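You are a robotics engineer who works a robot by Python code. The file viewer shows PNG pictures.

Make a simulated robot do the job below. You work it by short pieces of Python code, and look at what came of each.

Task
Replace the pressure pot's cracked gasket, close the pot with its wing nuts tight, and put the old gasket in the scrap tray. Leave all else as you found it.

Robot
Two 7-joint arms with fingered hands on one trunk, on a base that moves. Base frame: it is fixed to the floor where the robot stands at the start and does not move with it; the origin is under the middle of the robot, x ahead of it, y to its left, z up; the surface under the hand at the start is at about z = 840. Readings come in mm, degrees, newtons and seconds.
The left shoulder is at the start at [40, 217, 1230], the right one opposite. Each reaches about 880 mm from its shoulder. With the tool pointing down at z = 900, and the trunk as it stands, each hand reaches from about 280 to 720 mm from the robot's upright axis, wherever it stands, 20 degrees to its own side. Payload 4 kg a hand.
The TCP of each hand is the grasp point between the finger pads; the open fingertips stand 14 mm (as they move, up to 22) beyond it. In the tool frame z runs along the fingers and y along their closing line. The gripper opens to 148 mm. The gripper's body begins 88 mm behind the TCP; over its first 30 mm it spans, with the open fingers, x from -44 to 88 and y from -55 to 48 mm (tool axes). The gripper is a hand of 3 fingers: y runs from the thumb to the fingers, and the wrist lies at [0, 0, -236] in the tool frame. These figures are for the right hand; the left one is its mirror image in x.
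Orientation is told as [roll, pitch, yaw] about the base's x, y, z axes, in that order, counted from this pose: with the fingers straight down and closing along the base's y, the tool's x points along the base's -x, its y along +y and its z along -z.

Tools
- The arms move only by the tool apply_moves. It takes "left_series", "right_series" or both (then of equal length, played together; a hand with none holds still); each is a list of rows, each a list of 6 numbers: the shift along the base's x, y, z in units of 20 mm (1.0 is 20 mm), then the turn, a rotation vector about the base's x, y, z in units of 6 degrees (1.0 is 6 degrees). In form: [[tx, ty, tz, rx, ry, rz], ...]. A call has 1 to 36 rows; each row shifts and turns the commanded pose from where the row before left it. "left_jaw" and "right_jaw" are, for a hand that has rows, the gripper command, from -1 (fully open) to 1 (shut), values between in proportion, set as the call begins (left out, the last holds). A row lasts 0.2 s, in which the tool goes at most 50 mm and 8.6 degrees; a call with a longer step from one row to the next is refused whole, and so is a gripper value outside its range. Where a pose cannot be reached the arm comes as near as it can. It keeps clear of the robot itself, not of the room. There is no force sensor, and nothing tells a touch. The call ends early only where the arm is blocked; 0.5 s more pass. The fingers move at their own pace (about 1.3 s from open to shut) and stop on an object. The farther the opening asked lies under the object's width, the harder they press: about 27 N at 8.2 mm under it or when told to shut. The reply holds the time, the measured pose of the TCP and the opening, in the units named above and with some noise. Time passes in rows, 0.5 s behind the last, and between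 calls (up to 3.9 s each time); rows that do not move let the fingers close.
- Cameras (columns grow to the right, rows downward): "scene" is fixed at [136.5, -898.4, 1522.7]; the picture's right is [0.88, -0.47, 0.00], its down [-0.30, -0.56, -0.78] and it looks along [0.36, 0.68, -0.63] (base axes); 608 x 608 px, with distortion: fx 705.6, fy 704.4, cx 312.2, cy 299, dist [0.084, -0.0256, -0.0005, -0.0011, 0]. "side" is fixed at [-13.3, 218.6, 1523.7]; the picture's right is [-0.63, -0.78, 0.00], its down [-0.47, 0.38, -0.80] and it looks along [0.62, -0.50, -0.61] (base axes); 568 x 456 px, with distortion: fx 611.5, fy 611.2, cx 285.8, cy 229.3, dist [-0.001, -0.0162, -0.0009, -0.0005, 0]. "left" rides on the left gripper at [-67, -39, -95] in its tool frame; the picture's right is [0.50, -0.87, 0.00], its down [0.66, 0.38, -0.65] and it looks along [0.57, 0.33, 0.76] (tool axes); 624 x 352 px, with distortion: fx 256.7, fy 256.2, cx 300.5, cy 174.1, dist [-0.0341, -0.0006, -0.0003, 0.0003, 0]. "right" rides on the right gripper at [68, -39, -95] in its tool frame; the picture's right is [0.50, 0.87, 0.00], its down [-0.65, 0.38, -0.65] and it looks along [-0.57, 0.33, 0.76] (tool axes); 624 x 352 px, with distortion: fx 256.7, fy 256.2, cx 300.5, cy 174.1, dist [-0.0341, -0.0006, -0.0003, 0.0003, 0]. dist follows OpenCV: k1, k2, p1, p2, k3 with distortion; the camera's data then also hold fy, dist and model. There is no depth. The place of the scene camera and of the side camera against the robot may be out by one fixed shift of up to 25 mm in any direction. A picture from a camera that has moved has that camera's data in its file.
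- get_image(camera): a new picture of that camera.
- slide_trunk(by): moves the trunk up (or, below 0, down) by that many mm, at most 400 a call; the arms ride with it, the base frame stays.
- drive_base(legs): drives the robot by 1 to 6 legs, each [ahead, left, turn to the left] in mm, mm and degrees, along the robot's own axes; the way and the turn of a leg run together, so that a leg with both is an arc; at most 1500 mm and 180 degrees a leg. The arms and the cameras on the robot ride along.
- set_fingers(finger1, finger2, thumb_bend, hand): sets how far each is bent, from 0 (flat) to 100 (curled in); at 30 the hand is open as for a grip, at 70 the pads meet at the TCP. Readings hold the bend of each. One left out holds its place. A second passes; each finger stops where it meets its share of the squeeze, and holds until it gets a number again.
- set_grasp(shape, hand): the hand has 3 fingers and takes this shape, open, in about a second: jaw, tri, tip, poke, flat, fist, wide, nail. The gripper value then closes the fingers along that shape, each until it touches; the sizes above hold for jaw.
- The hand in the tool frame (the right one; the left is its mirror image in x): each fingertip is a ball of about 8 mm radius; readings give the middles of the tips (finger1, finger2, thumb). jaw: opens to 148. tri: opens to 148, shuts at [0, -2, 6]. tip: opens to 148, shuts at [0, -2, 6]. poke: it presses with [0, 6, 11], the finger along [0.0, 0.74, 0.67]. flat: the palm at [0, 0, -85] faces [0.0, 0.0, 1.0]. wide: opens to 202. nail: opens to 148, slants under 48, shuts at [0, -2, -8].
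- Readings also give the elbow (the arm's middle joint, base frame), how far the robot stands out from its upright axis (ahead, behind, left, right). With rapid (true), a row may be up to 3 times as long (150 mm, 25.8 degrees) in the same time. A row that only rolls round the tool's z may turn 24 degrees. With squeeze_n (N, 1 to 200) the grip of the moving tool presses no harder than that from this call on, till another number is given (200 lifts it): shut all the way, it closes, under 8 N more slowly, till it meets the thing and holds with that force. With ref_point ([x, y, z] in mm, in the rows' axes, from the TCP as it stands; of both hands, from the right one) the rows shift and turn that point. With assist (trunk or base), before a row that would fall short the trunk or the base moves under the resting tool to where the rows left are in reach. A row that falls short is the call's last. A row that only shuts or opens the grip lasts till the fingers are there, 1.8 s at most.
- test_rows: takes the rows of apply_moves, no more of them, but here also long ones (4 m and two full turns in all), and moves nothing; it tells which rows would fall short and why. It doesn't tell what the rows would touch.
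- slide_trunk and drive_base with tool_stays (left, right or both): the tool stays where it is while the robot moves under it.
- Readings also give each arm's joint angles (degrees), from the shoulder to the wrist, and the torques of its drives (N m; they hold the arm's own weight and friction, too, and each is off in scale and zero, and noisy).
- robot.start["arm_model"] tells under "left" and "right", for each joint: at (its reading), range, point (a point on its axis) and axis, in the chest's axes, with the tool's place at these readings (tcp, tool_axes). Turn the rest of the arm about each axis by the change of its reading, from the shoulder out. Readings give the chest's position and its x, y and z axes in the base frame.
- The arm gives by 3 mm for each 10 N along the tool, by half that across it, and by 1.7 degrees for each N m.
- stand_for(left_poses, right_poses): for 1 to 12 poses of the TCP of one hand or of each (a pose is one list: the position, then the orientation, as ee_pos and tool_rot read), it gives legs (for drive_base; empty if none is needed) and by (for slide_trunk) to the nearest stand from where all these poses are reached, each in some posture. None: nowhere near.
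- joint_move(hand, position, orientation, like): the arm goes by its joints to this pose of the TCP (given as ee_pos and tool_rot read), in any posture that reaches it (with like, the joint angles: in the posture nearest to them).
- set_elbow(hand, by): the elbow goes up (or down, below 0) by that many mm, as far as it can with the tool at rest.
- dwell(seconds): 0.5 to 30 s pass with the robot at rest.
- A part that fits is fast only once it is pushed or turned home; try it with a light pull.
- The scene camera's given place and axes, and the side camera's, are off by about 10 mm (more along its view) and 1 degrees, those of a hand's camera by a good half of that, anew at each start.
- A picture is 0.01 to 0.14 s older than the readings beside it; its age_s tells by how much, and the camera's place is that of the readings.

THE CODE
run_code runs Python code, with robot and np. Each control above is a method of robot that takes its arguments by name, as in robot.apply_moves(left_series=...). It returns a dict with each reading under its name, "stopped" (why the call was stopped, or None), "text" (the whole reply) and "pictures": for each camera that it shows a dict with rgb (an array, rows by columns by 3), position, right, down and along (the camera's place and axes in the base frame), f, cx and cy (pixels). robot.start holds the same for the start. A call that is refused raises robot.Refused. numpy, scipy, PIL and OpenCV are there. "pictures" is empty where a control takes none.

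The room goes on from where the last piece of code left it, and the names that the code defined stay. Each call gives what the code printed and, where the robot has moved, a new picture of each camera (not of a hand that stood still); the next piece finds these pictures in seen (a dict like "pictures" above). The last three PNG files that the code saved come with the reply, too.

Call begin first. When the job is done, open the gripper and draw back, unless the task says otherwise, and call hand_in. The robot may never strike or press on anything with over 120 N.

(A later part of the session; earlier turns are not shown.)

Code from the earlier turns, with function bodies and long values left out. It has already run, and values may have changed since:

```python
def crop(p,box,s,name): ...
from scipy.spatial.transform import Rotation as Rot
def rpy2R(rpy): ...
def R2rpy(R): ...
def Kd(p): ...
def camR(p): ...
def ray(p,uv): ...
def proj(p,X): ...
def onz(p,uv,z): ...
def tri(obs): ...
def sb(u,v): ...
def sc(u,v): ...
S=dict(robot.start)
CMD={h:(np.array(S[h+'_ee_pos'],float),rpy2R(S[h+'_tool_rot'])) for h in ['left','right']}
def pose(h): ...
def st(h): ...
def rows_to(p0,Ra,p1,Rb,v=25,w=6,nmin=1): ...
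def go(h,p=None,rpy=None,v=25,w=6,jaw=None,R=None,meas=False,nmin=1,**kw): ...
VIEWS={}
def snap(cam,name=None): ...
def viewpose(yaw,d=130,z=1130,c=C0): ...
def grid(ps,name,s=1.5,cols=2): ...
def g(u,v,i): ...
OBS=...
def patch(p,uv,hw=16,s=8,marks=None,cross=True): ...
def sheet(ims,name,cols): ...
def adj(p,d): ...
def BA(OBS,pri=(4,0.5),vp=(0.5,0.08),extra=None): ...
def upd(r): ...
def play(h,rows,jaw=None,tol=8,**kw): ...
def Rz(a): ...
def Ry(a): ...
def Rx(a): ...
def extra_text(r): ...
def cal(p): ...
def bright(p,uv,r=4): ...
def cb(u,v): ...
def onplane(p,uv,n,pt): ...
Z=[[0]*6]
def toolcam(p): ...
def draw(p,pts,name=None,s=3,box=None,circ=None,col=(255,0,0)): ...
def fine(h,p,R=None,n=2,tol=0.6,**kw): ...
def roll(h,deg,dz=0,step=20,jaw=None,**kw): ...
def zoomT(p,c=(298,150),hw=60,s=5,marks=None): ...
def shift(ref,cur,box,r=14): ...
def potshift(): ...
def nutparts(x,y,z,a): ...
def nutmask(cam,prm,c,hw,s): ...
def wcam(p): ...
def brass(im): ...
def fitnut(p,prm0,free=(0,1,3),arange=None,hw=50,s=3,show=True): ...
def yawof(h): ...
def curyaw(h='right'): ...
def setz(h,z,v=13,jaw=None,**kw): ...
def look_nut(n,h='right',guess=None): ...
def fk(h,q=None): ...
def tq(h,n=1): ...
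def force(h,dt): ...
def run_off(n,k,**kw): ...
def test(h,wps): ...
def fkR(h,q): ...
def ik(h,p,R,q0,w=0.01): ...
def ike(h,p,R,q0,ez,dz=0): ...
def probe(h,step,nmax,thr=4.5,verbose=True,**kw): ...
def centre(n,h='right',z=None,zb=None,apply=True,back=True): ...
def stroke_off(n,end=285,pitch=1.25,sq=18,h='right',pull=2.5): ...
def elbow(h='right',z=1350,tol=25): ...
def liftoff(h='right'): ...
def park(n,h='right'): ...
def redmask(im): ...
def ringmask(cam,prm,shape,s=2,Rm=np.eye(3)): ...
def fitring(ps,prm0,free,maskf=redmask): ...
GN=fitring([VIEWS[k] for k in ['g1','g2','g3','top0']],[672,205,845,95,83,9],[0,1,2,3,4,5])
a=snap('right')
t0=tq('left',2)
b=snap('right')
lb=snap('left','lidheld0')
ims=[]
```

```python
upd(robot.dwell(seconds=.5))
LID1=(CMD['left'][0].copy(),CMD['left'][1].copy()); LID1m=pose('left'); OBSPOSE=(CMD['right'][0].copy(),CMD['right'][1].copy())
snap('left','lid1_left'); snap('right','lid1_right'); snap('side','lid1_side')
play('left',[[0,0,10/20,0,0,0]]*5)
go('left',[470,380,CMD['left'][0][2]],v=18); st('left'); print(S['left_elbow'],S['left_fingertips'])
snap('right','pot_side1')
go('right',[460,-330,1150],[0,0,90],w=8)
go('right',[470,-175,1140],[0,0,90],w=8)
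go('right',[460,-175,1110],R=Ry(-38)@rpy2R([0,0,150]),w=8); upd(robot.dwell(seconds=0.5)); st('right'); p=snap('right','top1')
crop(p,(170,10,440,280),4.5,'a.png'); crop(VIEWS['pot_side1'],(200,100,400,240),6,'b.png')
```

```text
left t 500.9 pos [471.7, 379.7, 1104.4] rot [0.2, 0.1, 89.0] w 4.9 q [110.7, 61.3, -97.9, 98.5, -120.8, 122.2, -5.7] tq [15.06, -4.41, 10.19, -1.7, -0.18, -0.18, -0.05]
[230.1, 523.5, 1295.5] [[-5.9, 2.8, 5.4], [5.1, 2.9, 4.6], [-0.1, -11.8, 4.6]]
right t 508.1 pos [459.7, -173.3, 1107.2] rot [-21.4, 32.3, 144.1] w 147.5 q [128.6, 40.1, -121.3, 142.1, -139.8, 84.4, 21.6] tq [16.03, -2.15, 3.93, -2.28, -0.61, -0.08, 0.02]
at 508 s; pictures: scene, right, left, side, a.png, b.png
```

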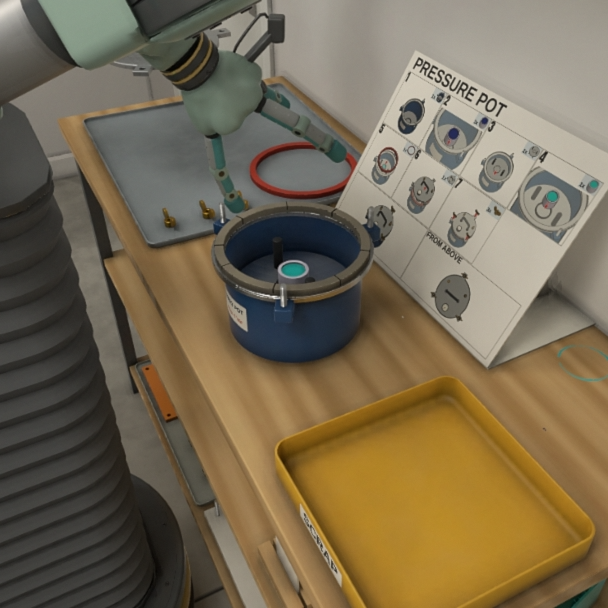

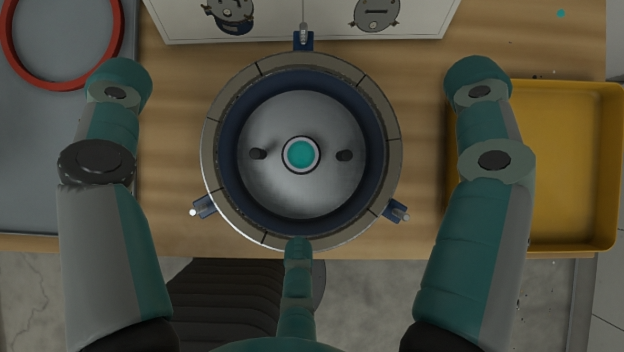

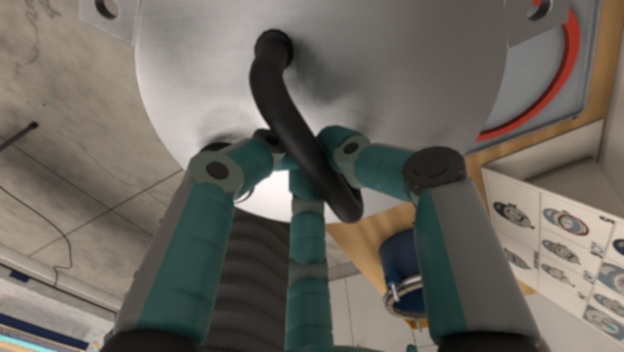

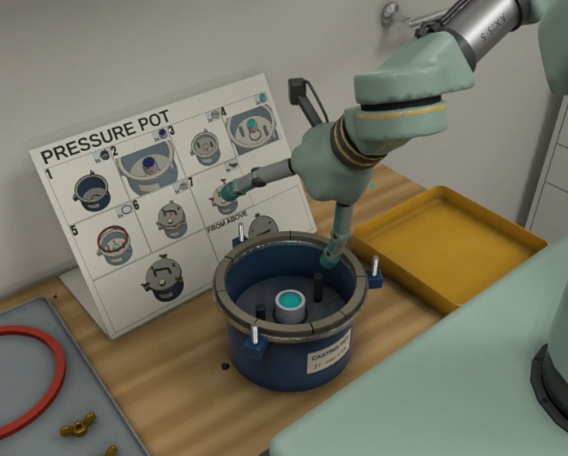

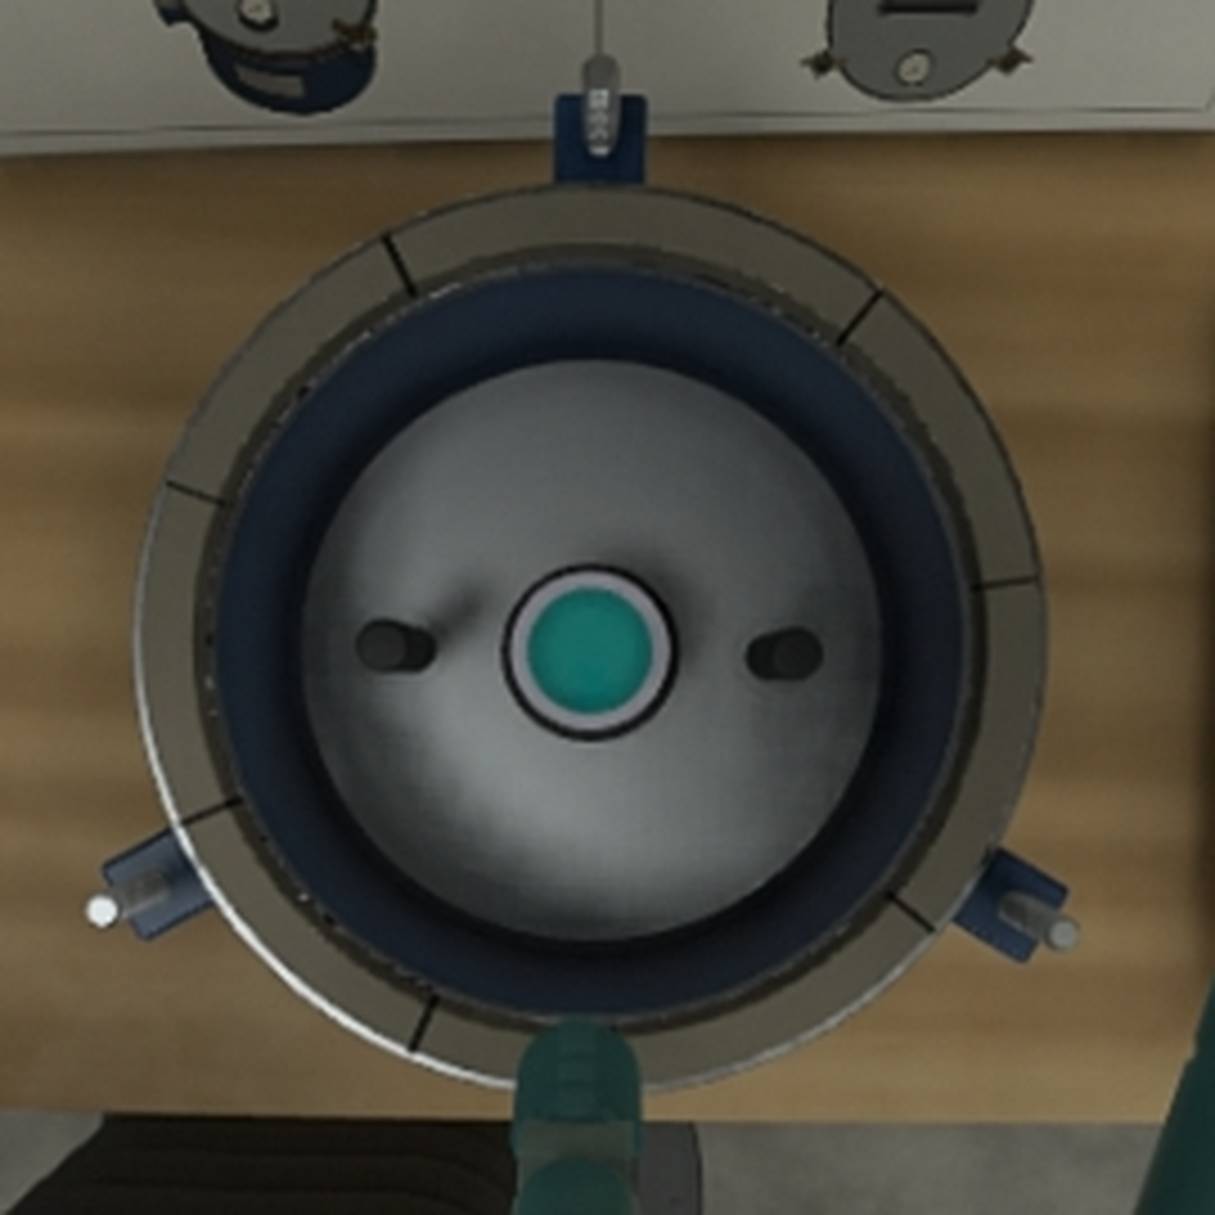

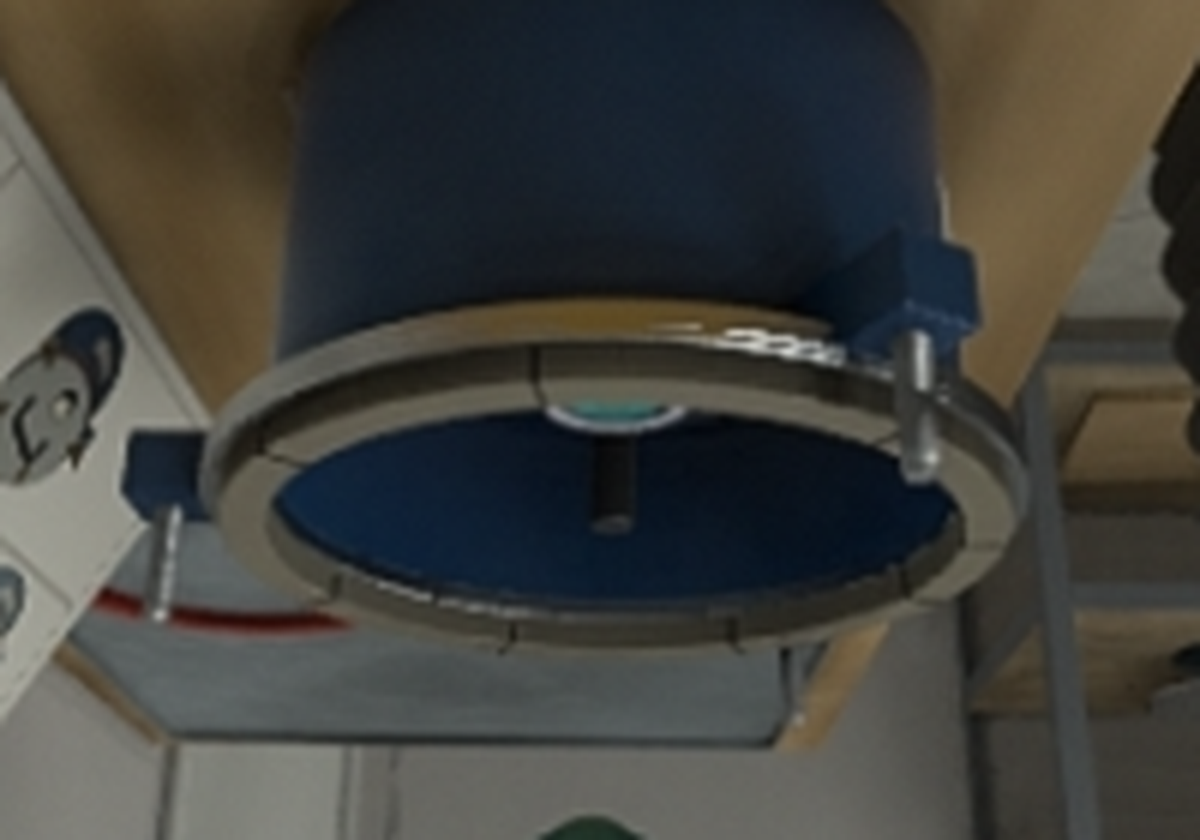

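```python
def ca(u,v): return (170+(u+.5)/4.5-.5,10+(v+.5)/4.5-.5)
def cb2(u,v): return (200+(u+.5)/6-.5,100+(v+.5)/6-.5)
OBS['top1']={'R':ca(1062,934),'L':ca(101,911),'F':ca(601,68)}
OBS['pot_side1']={'R':cb2(921,472),'F':cb2(161,616)}
np.set_printoptions(precision=2)
DR2,X2=BA(OBS,vp=(0.8,0.1))
np.set_printoptions(precision=1)
print((X2['R']+X2['L']+X2['F'])/3,[np.linalg.norm(X2[a]-X2[b]) for a,b in ['RL','LF','FR']])
go('right',[470,-175,1110],[0,0,90],w=8)
upd(robot.set_grasp(shape='wide',hand='right')); print(S['right_fingertips'],S['right_grip_width'],S['right_bend'])
for j in [-0.8,-0.6,-0.5,-0.4,-0.3,-0.2]:
    play('right',Z,jaw=j); tp=np.array(S['right_fingertips']); print(j,S['right_grip_width'],np.hypot(tp[:,0],tp[:,1]),tp[:,2],S['right_bend'])
```

```text
c-30 [-0.12  0.32  0.22 -0.14 -0.17 -0.38 -0.1  -0.02] [-0.51 -0.44 -0.17 -0.07  0.03  0.04]
c30 [-0.08 -0.21 -0.03  0.09  0.1   0.3  -0.21 -0.02] [-0.93  0.19 -0.21  0.04  0.06  0.04]
c90 [-0.16 -0.2  -0.01  0.38  0.11 -0.05  0.04 -0.43  0.02  0.4 ] [-0.04 -0.16  0.8   0.07 -0.01  0.07]
c150 [-0.28  0.2   0.08 -0.09  0.18 -0.25  0.01  0.32] [ 0.1   0.28  0.06  0.04  0.02 -0.06]
r1 [-0.03  0.26 -0.38 -0.05  0.23  0.16  0.32 -0.31] [ 0.63  0.17  0.6   0.03 -0.03  0.04]
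t1 [-0.17  0.07 -0.02  0.29 -0.08  0.43 -0.06  0.11  0.41 -1.19] [-0.31  0.58 -0.62 -0.1  -0.03  0.03]
t2 [ 0.36 -0.16 -0.41  0.43 -0.73  0.22  0.72 -0.4 ] [ 0.29  0.09 -0.2   0.04  0.02 -0.13]
ax0 [ 0.02 -0.03] [ 0.13 -0.2  -0.03 -0.01 -0.01 -0.  ]
ax1 [-0.09 -0.03] [-0.63 -0.19 -0.04 -0.01  0.03  0.  ]
ax2 [0.1  0.01] [ 0.68  0.05  0.03  0.   -0.03 -0.  ]
top1 [ 0.16  0.05  0.07 -0.21 -0.08  0.05] [ 0.63 -0.43  0.08 -0.02 -0.06 -0.01]
pot_side1 [ 0.34  0.04 -0.41 -0.02] [ 0.09  0.07 -0.54  0.01  0.03 -0.01]
d [ 2.96  0.65 -5.73  0.33  0.57 -0.07] sd [0.58 0.88 1.5  0.12 0.13 0.17]
F [ 587.03 -175.55  994.59] [0.76 0.58 1.03]
G [ 401.95 -172.1  1007.32] [0.48 0.48 1.08]
L [412.18 -69.95 994.11] [0.64 0.9  1.15]
R [ 408.43 -273.95  995.08] [0.41 0.44 1.  ]
T [ 608.2  -238.6   836.64] [1.09 0.75 1.76]
[ 469.2 -173.1  994.6] [np.float64(204.04059721869572), np.float64(204.26285630262853), np.float64(203.9140722763125)]
[[95.4, 55.4, -11.5], [-95.2, 54.5, -11.6], [0.1, -108.0, -13.6]] 200.4 [5.0, 5.0, 0.0]
-0.8 181.7 [98.3 98.4 98.9] [-4.6 -5.  -4.8] [16.0, 16.0, 10.0]
-0.6 159.2 [87.2 87.3 89. ] [1.9 3.3 2.4] [25.0, 25.0, 20.0]
-0.5 146.1 [81.7 81.9 83.6] [5.7 5.8 4.4] [30.0, 30.0, 28.0]
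-0.4 138.3 [75.3 75.9 77.1] [6.9 6.6 7.1] [33.0, 33.0, 33.0]
-0.3 130.8 [72.1 72.2 72.7] [7.9 7.6 6.7] [36.0, 35.0, 35.0]
-0.2 118.4 [66.3 67.4 68.5] [6.3 6.4 6.2] [39.0, 38.0, 38.0]
at 518 s; pictures: scene, right, side
```

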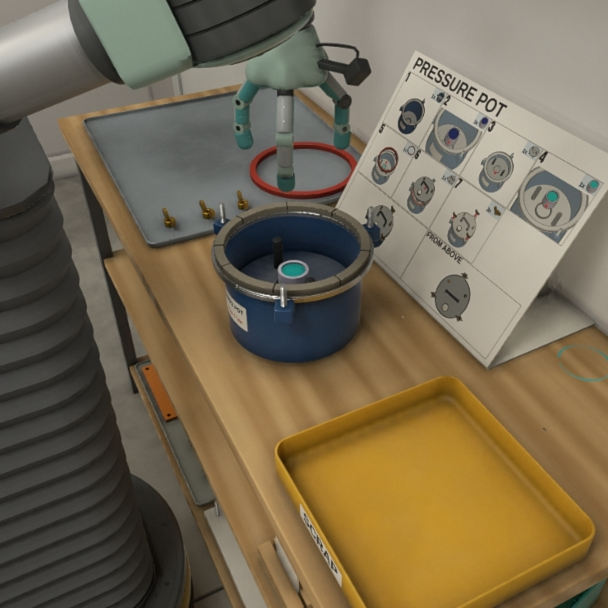

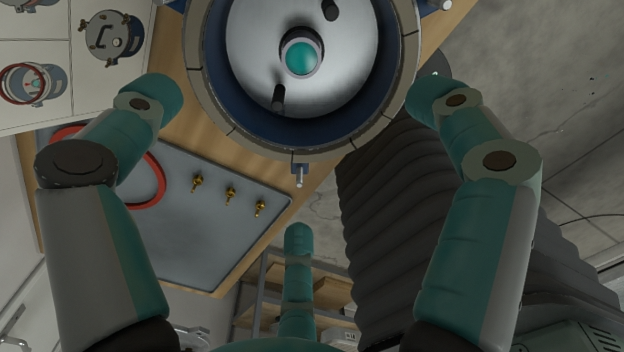

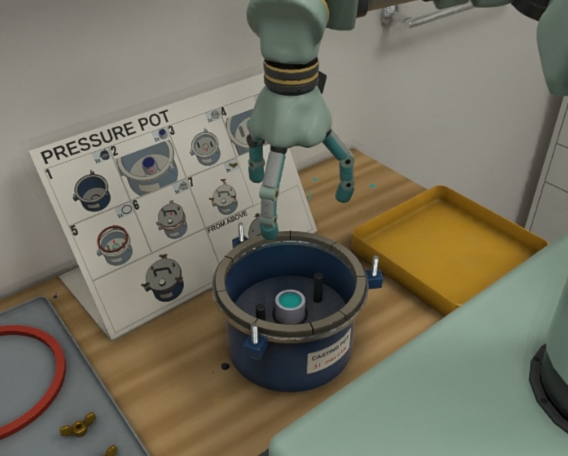

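```python
DR=DR2; X=X2
TCs=[toolcam(VIEWS[k]) for k in VIEWS if VIEWS[k].get('cam')=='right' and not k.startswith('f_')]
TC=dict(TCs[0]); TC['position']=np.mean([t['position'] for t in TCs],0)
Rm=Rot.from_matrix([camR(t) for t in TCs]).mean().as_matrix(); TC['right'],TC['down'],TC['along']=Rm; print(TC['position'])
PC=((X['R']+X['L']+X['F'])/3)[:2]
A=cal(VIEWS['top1']);B=cal(VIEWS['pot_side1'])
for nm,a,b in [('out top',(1037,578),(533,378)),('in top',(985,585),(543,405)),('out top2',(881,291),(258,455)),('in top2',(843,336),(300,463)),('in top3',(898,900),(870,447))]:
    x,e=tri([(A,ca(*a)),(B,cb2(*b))]); print(nm,x,e,np.linalg.norm(x[:2]-PC))
print('crack bottom',onplane(B,cb2(535,345),[0,1,0],[0,PC[1]-100,0]),'rim low',onplane(B,cb2(600,297),[0,1,0],[0,PC[1]-105,0]))
print('peg',tri([(A,ca(383,645)),(B,cb2(613,523))]))
for uv in [(1048,640),(134,640),(962,650),(217,640)]: x=onz(A,ca(*uv),967); print('rim',x,np.linalg.norm(x[:2]-PC))
GN=fitring([VIEWS[k] for k in ['g1','g2','g3','top0']],GN,[0,1,2,3,4,5]); print(GN)
go('right',[440,-500,1080],[0,0,90]); 
go('right',[420,-500,1080],R=Ry(-38)@rpy2R([0,0,150]),w=8); upd(robot.dwell(seconds=0.5)); st('right'); p=snap('right','tray1'); crop(p,(0,0,624,352),2.5,'a.png')
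```

```text
[ 71.5 -37.8 -99.1]
out top [ 485.2 -273.6  974.2] [0.7 0.7] 101.67326881357242
in top [ 483.6 -261.7  974.6] [0.8 0.8] 89.6720140433906
out top2 [ 548.7 -237.2  975.5] [0.9 0.9] 102.08300553304461
in top2 [ 540.  -229.3  973.9] [1.7 1.7] 90.38248766799616
in top3 [ 412.3 -242.9  976. ] [0.8 0.8] 90.07061321782385
crack bottom [ 485.7 -273.1  966.5] rim low [ 472.4 -278.1  958. ]
peg (array([ 469.8, -121. ,  947.3]), array([0.3, 0.3]))
rim [ 470.8 -279.1  967. ] 106.00904366737007
rim [470.  -66.1 967. ] 107.0315513178871
rim [ 468.4 -259.1  967. ] 85.97454981859252
rim [470.  -85.7 967. ] 87.4027231731763
[670.7 203.1 845.4 101.2  90.4   7.7]
right t 524.9 pos [421.2, -499.4, 1077.4] rot [-21.4, 32.2, 143.9] w 118.2 q [131.8, 101.4, -116.8, 123.0, -127.9, 84.2, -60.4] tq [5.54, -7.9, 5.24, -0.12, -0.23, -0.62, 0.03]
at 525 s; pictures: scene, right, side, a.png
```

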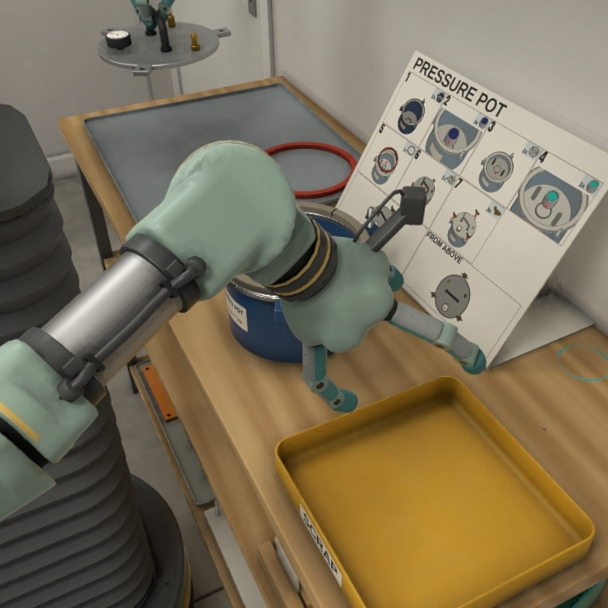

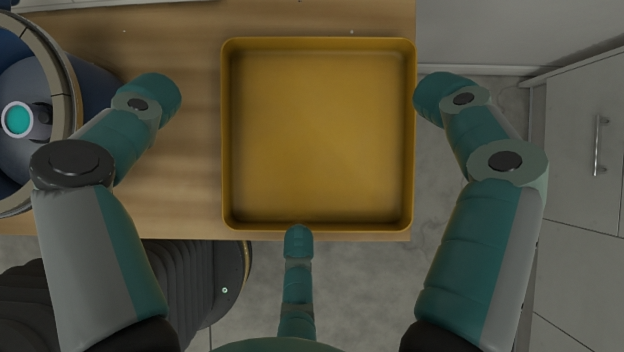

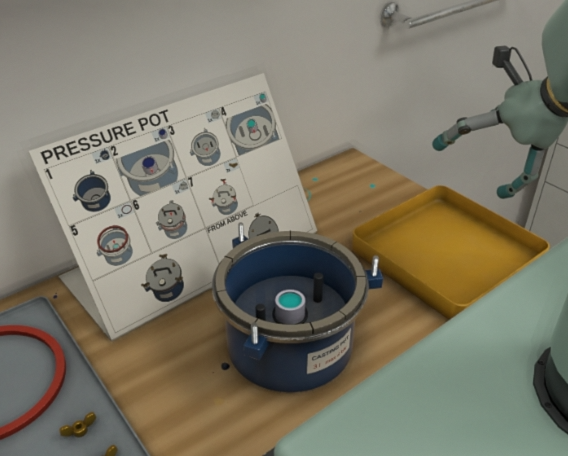

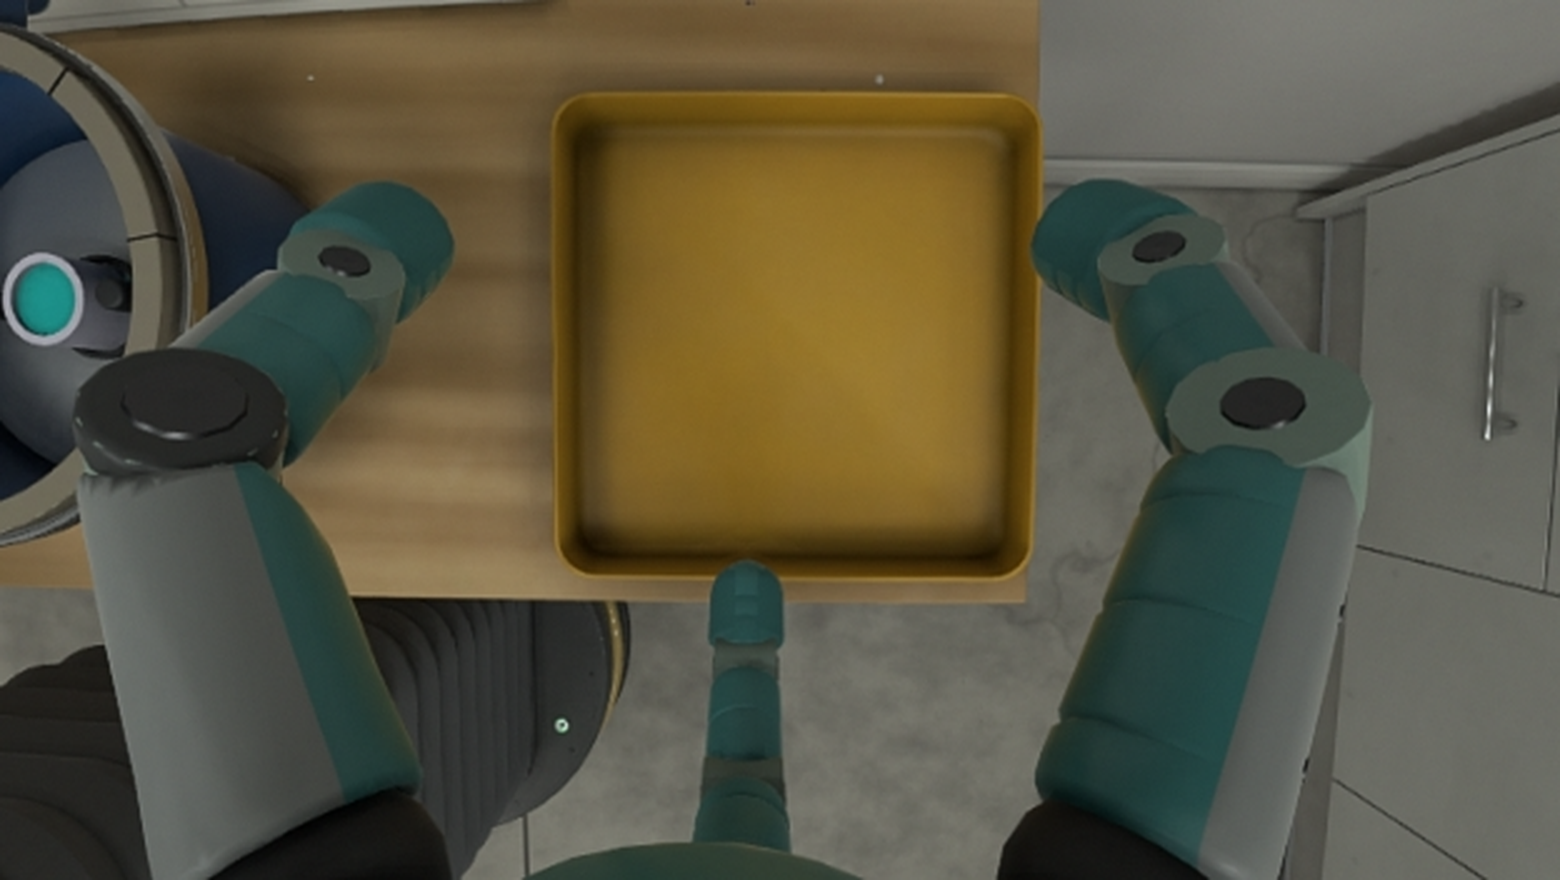

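```python
T_=wcam(VIEWS['tray1'])
e=[onz(T_,((u+.5)/2.5-.5,(v+.5)/2.5-.5),878) for u,v in [(553,335),(1039,335),(795,93),(795,578)]]; print(np.array(e))
TRAY=np.array([(e[2][0]+e[3][0])/2,(e[0][1]+e[1][1])/2]); print(TRAY)
go('right',[440,-450,1100],[0,0,90],w=8)
go('right',[*PC,1090],[0,0,90]); elbow('right',1350); play('right',Z,jaw=-0.3)
go('right',[*PC,1005],[0,0,90],v=15); fine('right',[*PC,1005],rpy2R([0,0,90])); 
ps=[]
for i in range(3): upd(robot.dwell(seconds=.5)); ps.append(S['right_ee_pos'])
print(np.mean(ps,0)); dz=979-np.mean(ps,0)[2]; t0=tq('right')
play('right',[[0,0,dz/4/20,0,0,0]]*4); st('right'); print(force('right',tq('right')-t0)); pa=snap('right'); t0=tq('right',2)
def tips(h):
    tp=np.array(S[h+'_fingertips']); return np.hypot(tp[:,0],tp[:,1]),tp[:,2]
for j in [-0.45,-0.55,-0.62]:
    play('right',Z*2,jaw=j,squeeze_n=15); print(j,S['right_grip_width'],*tips('right'),force('right',tq('right')-t0))
pb=snap('right'); grid([pa,pb],'a.png')
```

```text
[[ 457.5 -397.8  878. ]
 [ 457.6 -645.   878. ]
 [ 578.3 -520.6  878. ]
 [ 332.2 -521.7  878. ]]
[ 455.2 -521.4]
[ 471.3 -172.8 1005.1]
right t 541.6 pos [470.4, -173.8, 978.4] rot [0.2, -0.4, 89.7] w 127.0 q [99.3, 38.5, -106.0, 109.2, -113.9, 92.7, 41.9] tq [20.97, -0.06, 5.39, -0.57, -0.06, -0.08, 0.04]
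[-0.1  0.4 -0.5 -0. ]
-0.45 145.2 [81.1 80.3 81.1] [5.3 5.5 6.6] [-0.2 -0.6  0.6  0. ]
-0.55 148.8 [86.6 85.  80.3] [2.8 4.5 6.6] [ 2.2 -0.6  1.5  0. ]
-0.62 162.1 [91.5 92.3 80.9] [1.5 0.2 5.4] [ 2.  10.2 -1.6 -0.2]
at 554 s; pictures: scene, right, side, a.png
```

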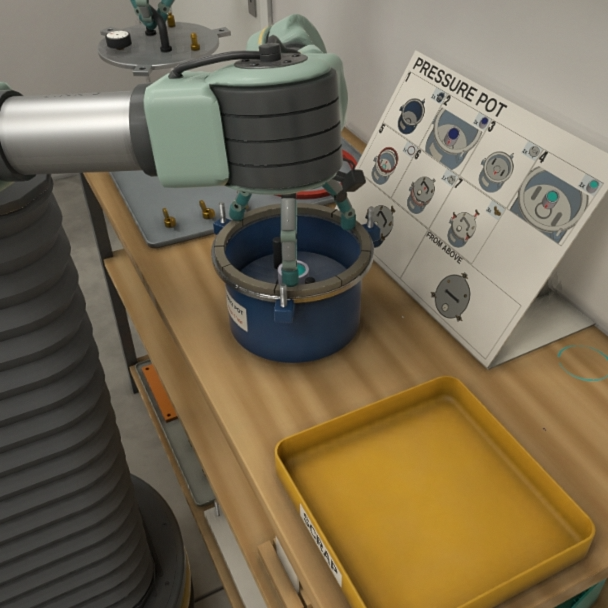

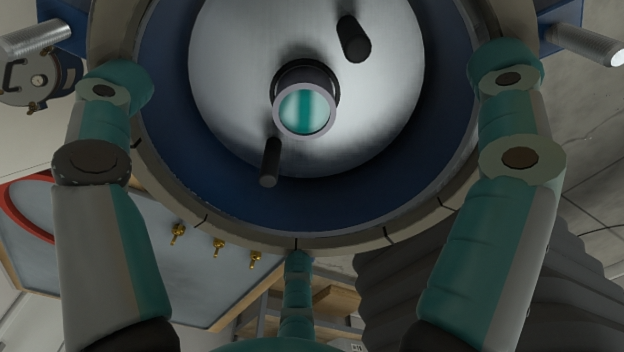

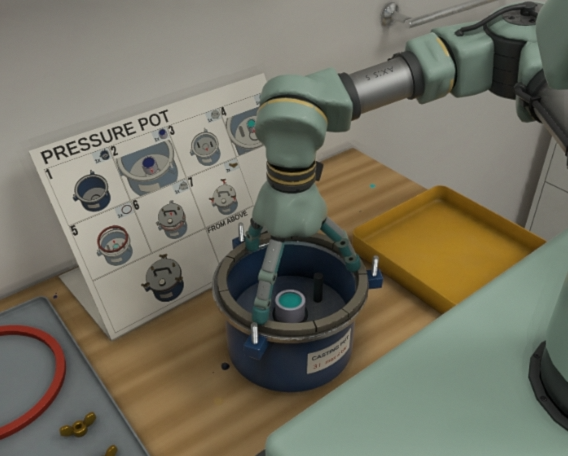

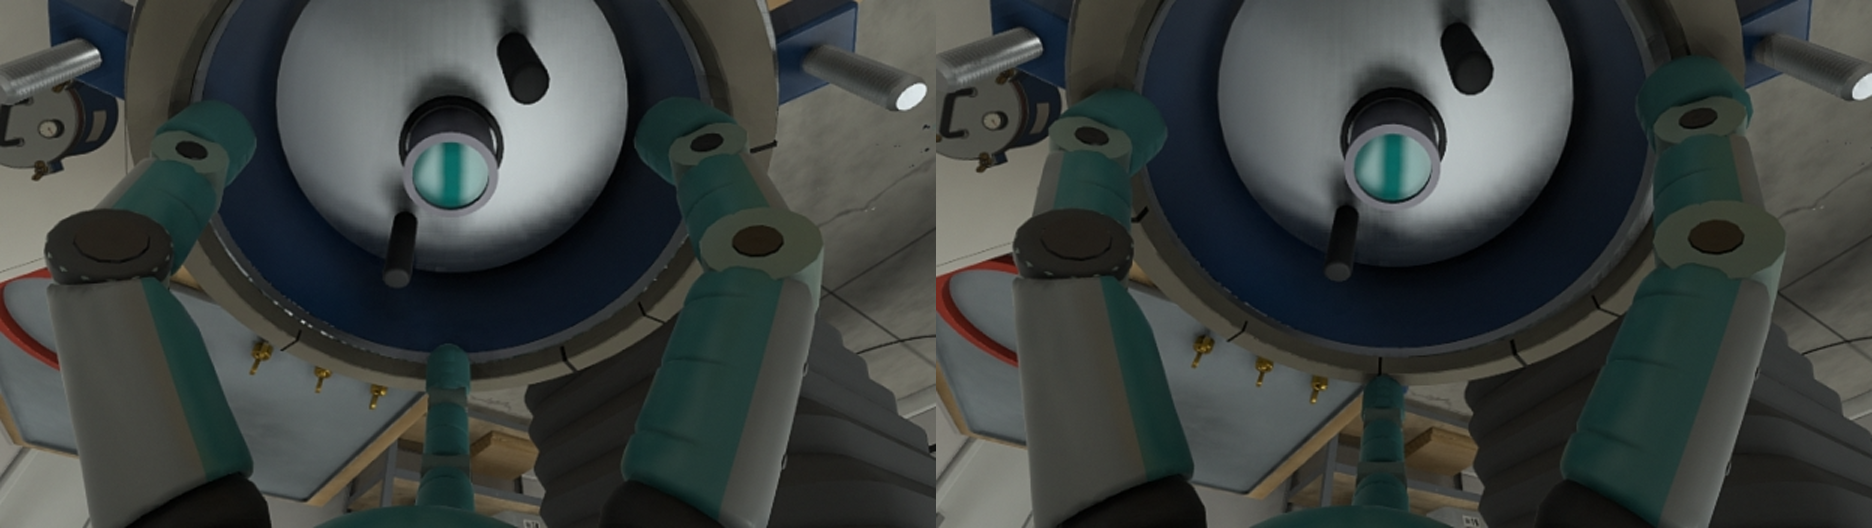

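```python
st('right'); a=snap('side'); b=snap('scene')
sheet([patch(a,(292,280),95,4.5,cross=False),patch(b,(293,250),95,4.5,cross=False)],'a.png',2)
play('right',Z*2,jaw=-0.35); st('right'); print(*tips('right'),force('right',tq('right')-t0)); potshift()
pc=snap('right'); grid([pa,pc],'b.png')
```

```text
right t 553.6 pos [470.5, -169.9, 980.6] rot [-0.3, -1.4, 89.5] w 162.1 q [99.0, 39.1, -105.4, 109.7, -114.0, 91.9, 42.6] tq [20.64, 1.53, 3.3, -1.57, -0.67, 1.92, -0.12]
right t 554.6 pos [469.9, -172.1, 983.4] rot [0.7, -1.3, 89.7] w 139.3 q [99.2, 38.9, -105.4, 109.0, -112.9, 92.5, 41.3] tq [18.72, 0.11, 2.69, -1.82, -2.01, 0.36, -0.02]
[66.6 83.6 75.9] [8.1 3.8 7.3] [-4.8  6.   7.4 -0.1]
pot px: side label [0.1 0.1 1. ] side lugL [-0.3  5.3  0.7] scene label [-0.1  0.1  1. ]
at 555 s; pictures: scene, right, side, a.png, b.png
```

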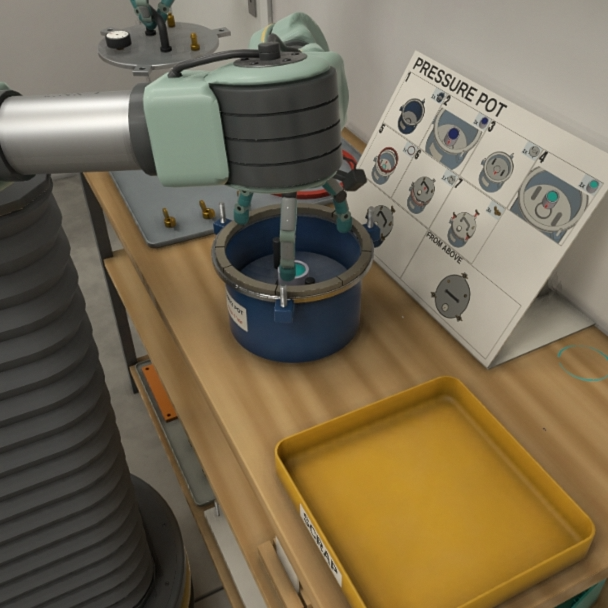

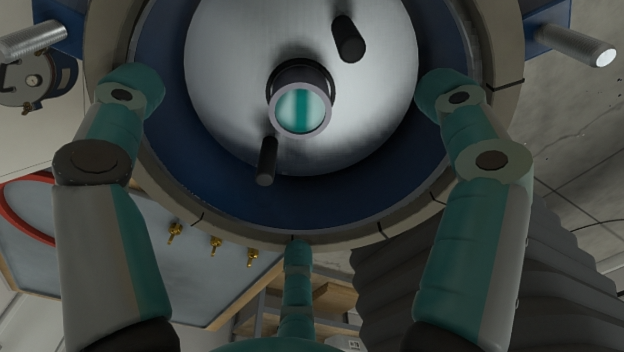

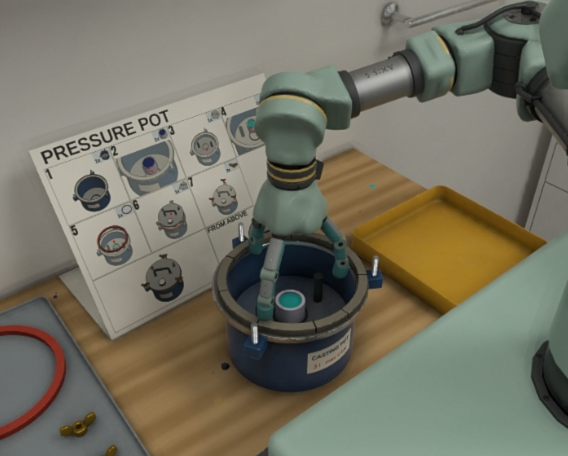

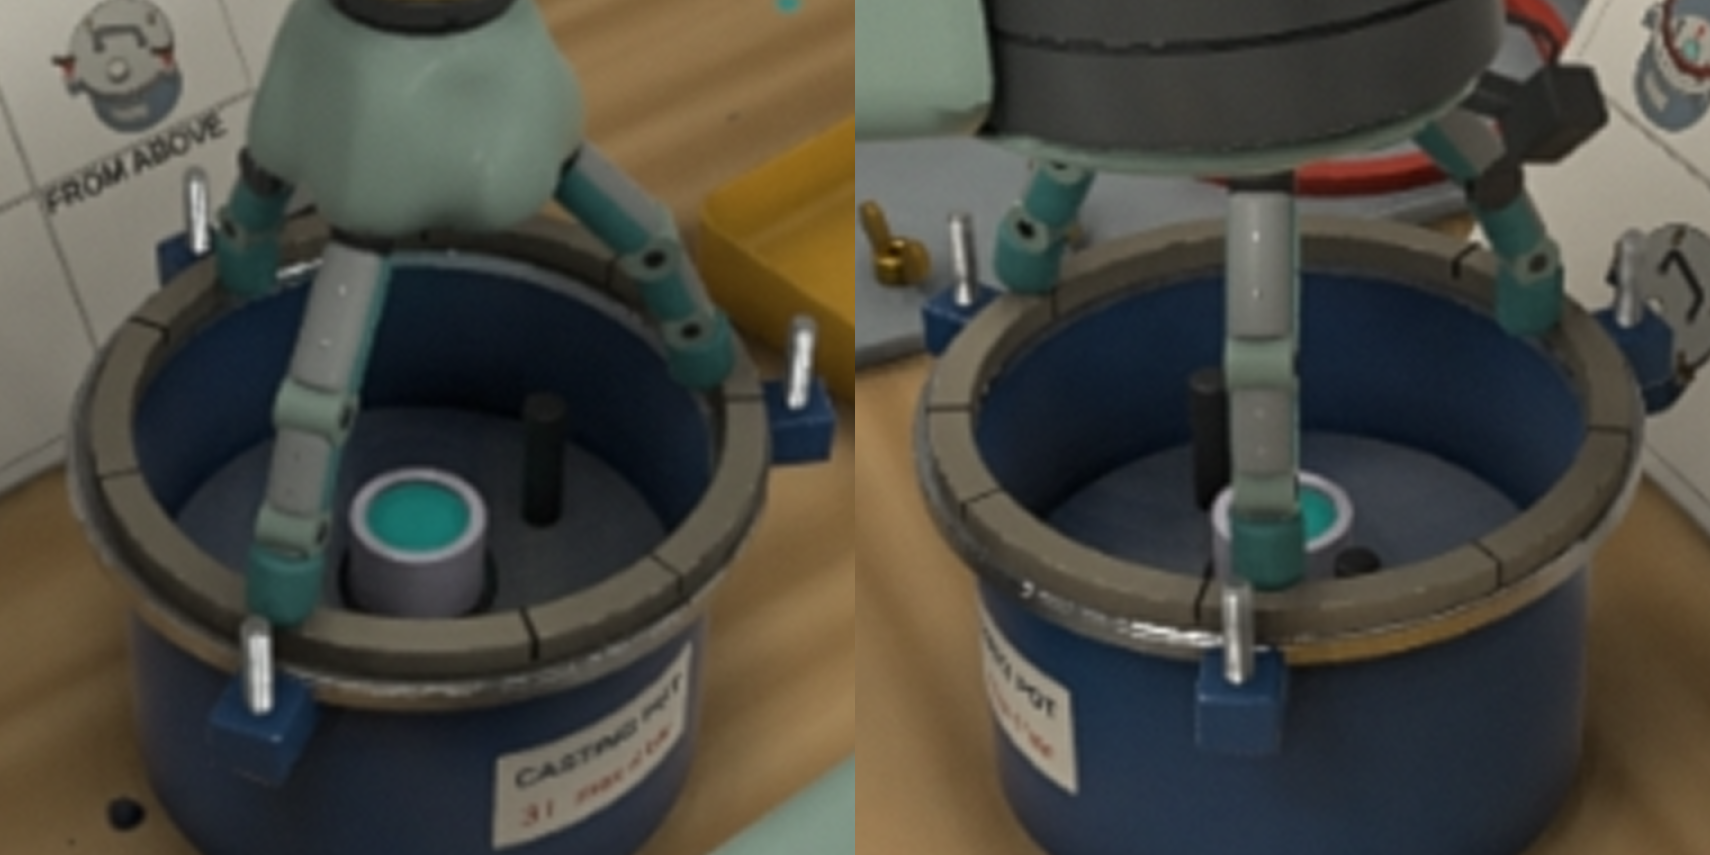

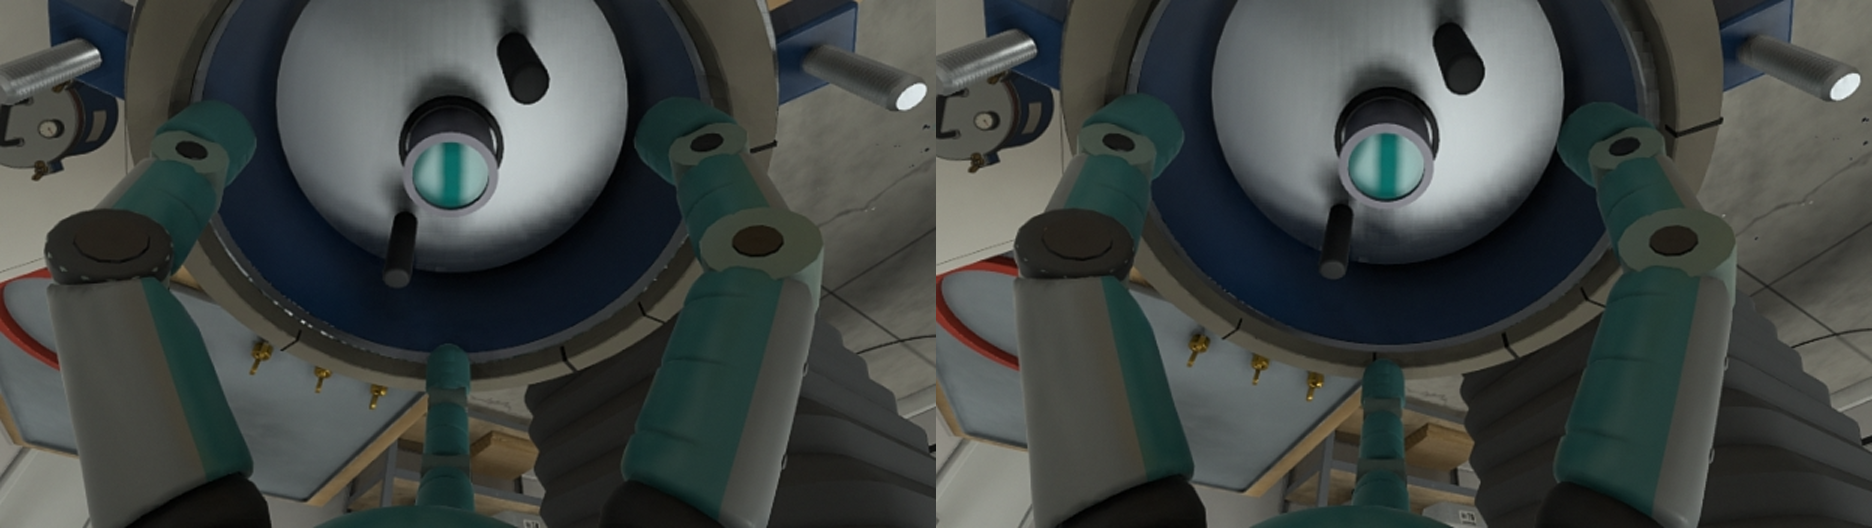

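```python
play('right',[[0,0,5/20,0,0,0]]*3); play('right',Z*2,jaw=-0.27); upd(robot.dwell(seconds=.5)); print(*tips('right'))
ps=[]
for i in range(4): upd(robot.dwell(seconds=.5)); ps.append(S['right_ee_pos']+S['right_tool_rot'])
m=np.mean(ps,0); print(m)
p=snap('right','rimclose'); crop(p,(60,0,560,280),3.5,'a.png')
def circ(c,r,z,n=90):
    th=np.linspace(0,2*np.pi,n,endpoint=False); return np.c_[c[0]+r*np.cos(th),c[1]+r*np.sin(th),np.full(n,z)]
w=wcam(p); draw(p,np.vstack([proj(w,circ(PC,90,974.7)),proj(w,circ(PC,102,974.7)),proj(w,circ(PC,90,966.5)),proj(w,circ(PC,86.7,966.5))]),'b.png',s=3,box=(60,0,560,280))
```

```text
[71.7 71.4 72.5] [6.2 5.2 5.7]
[ 470.5 -174.4  995.1    0.2   -0.3   89.8]
at 560 s; pictures: scene, right, side, a.png, b.png
```

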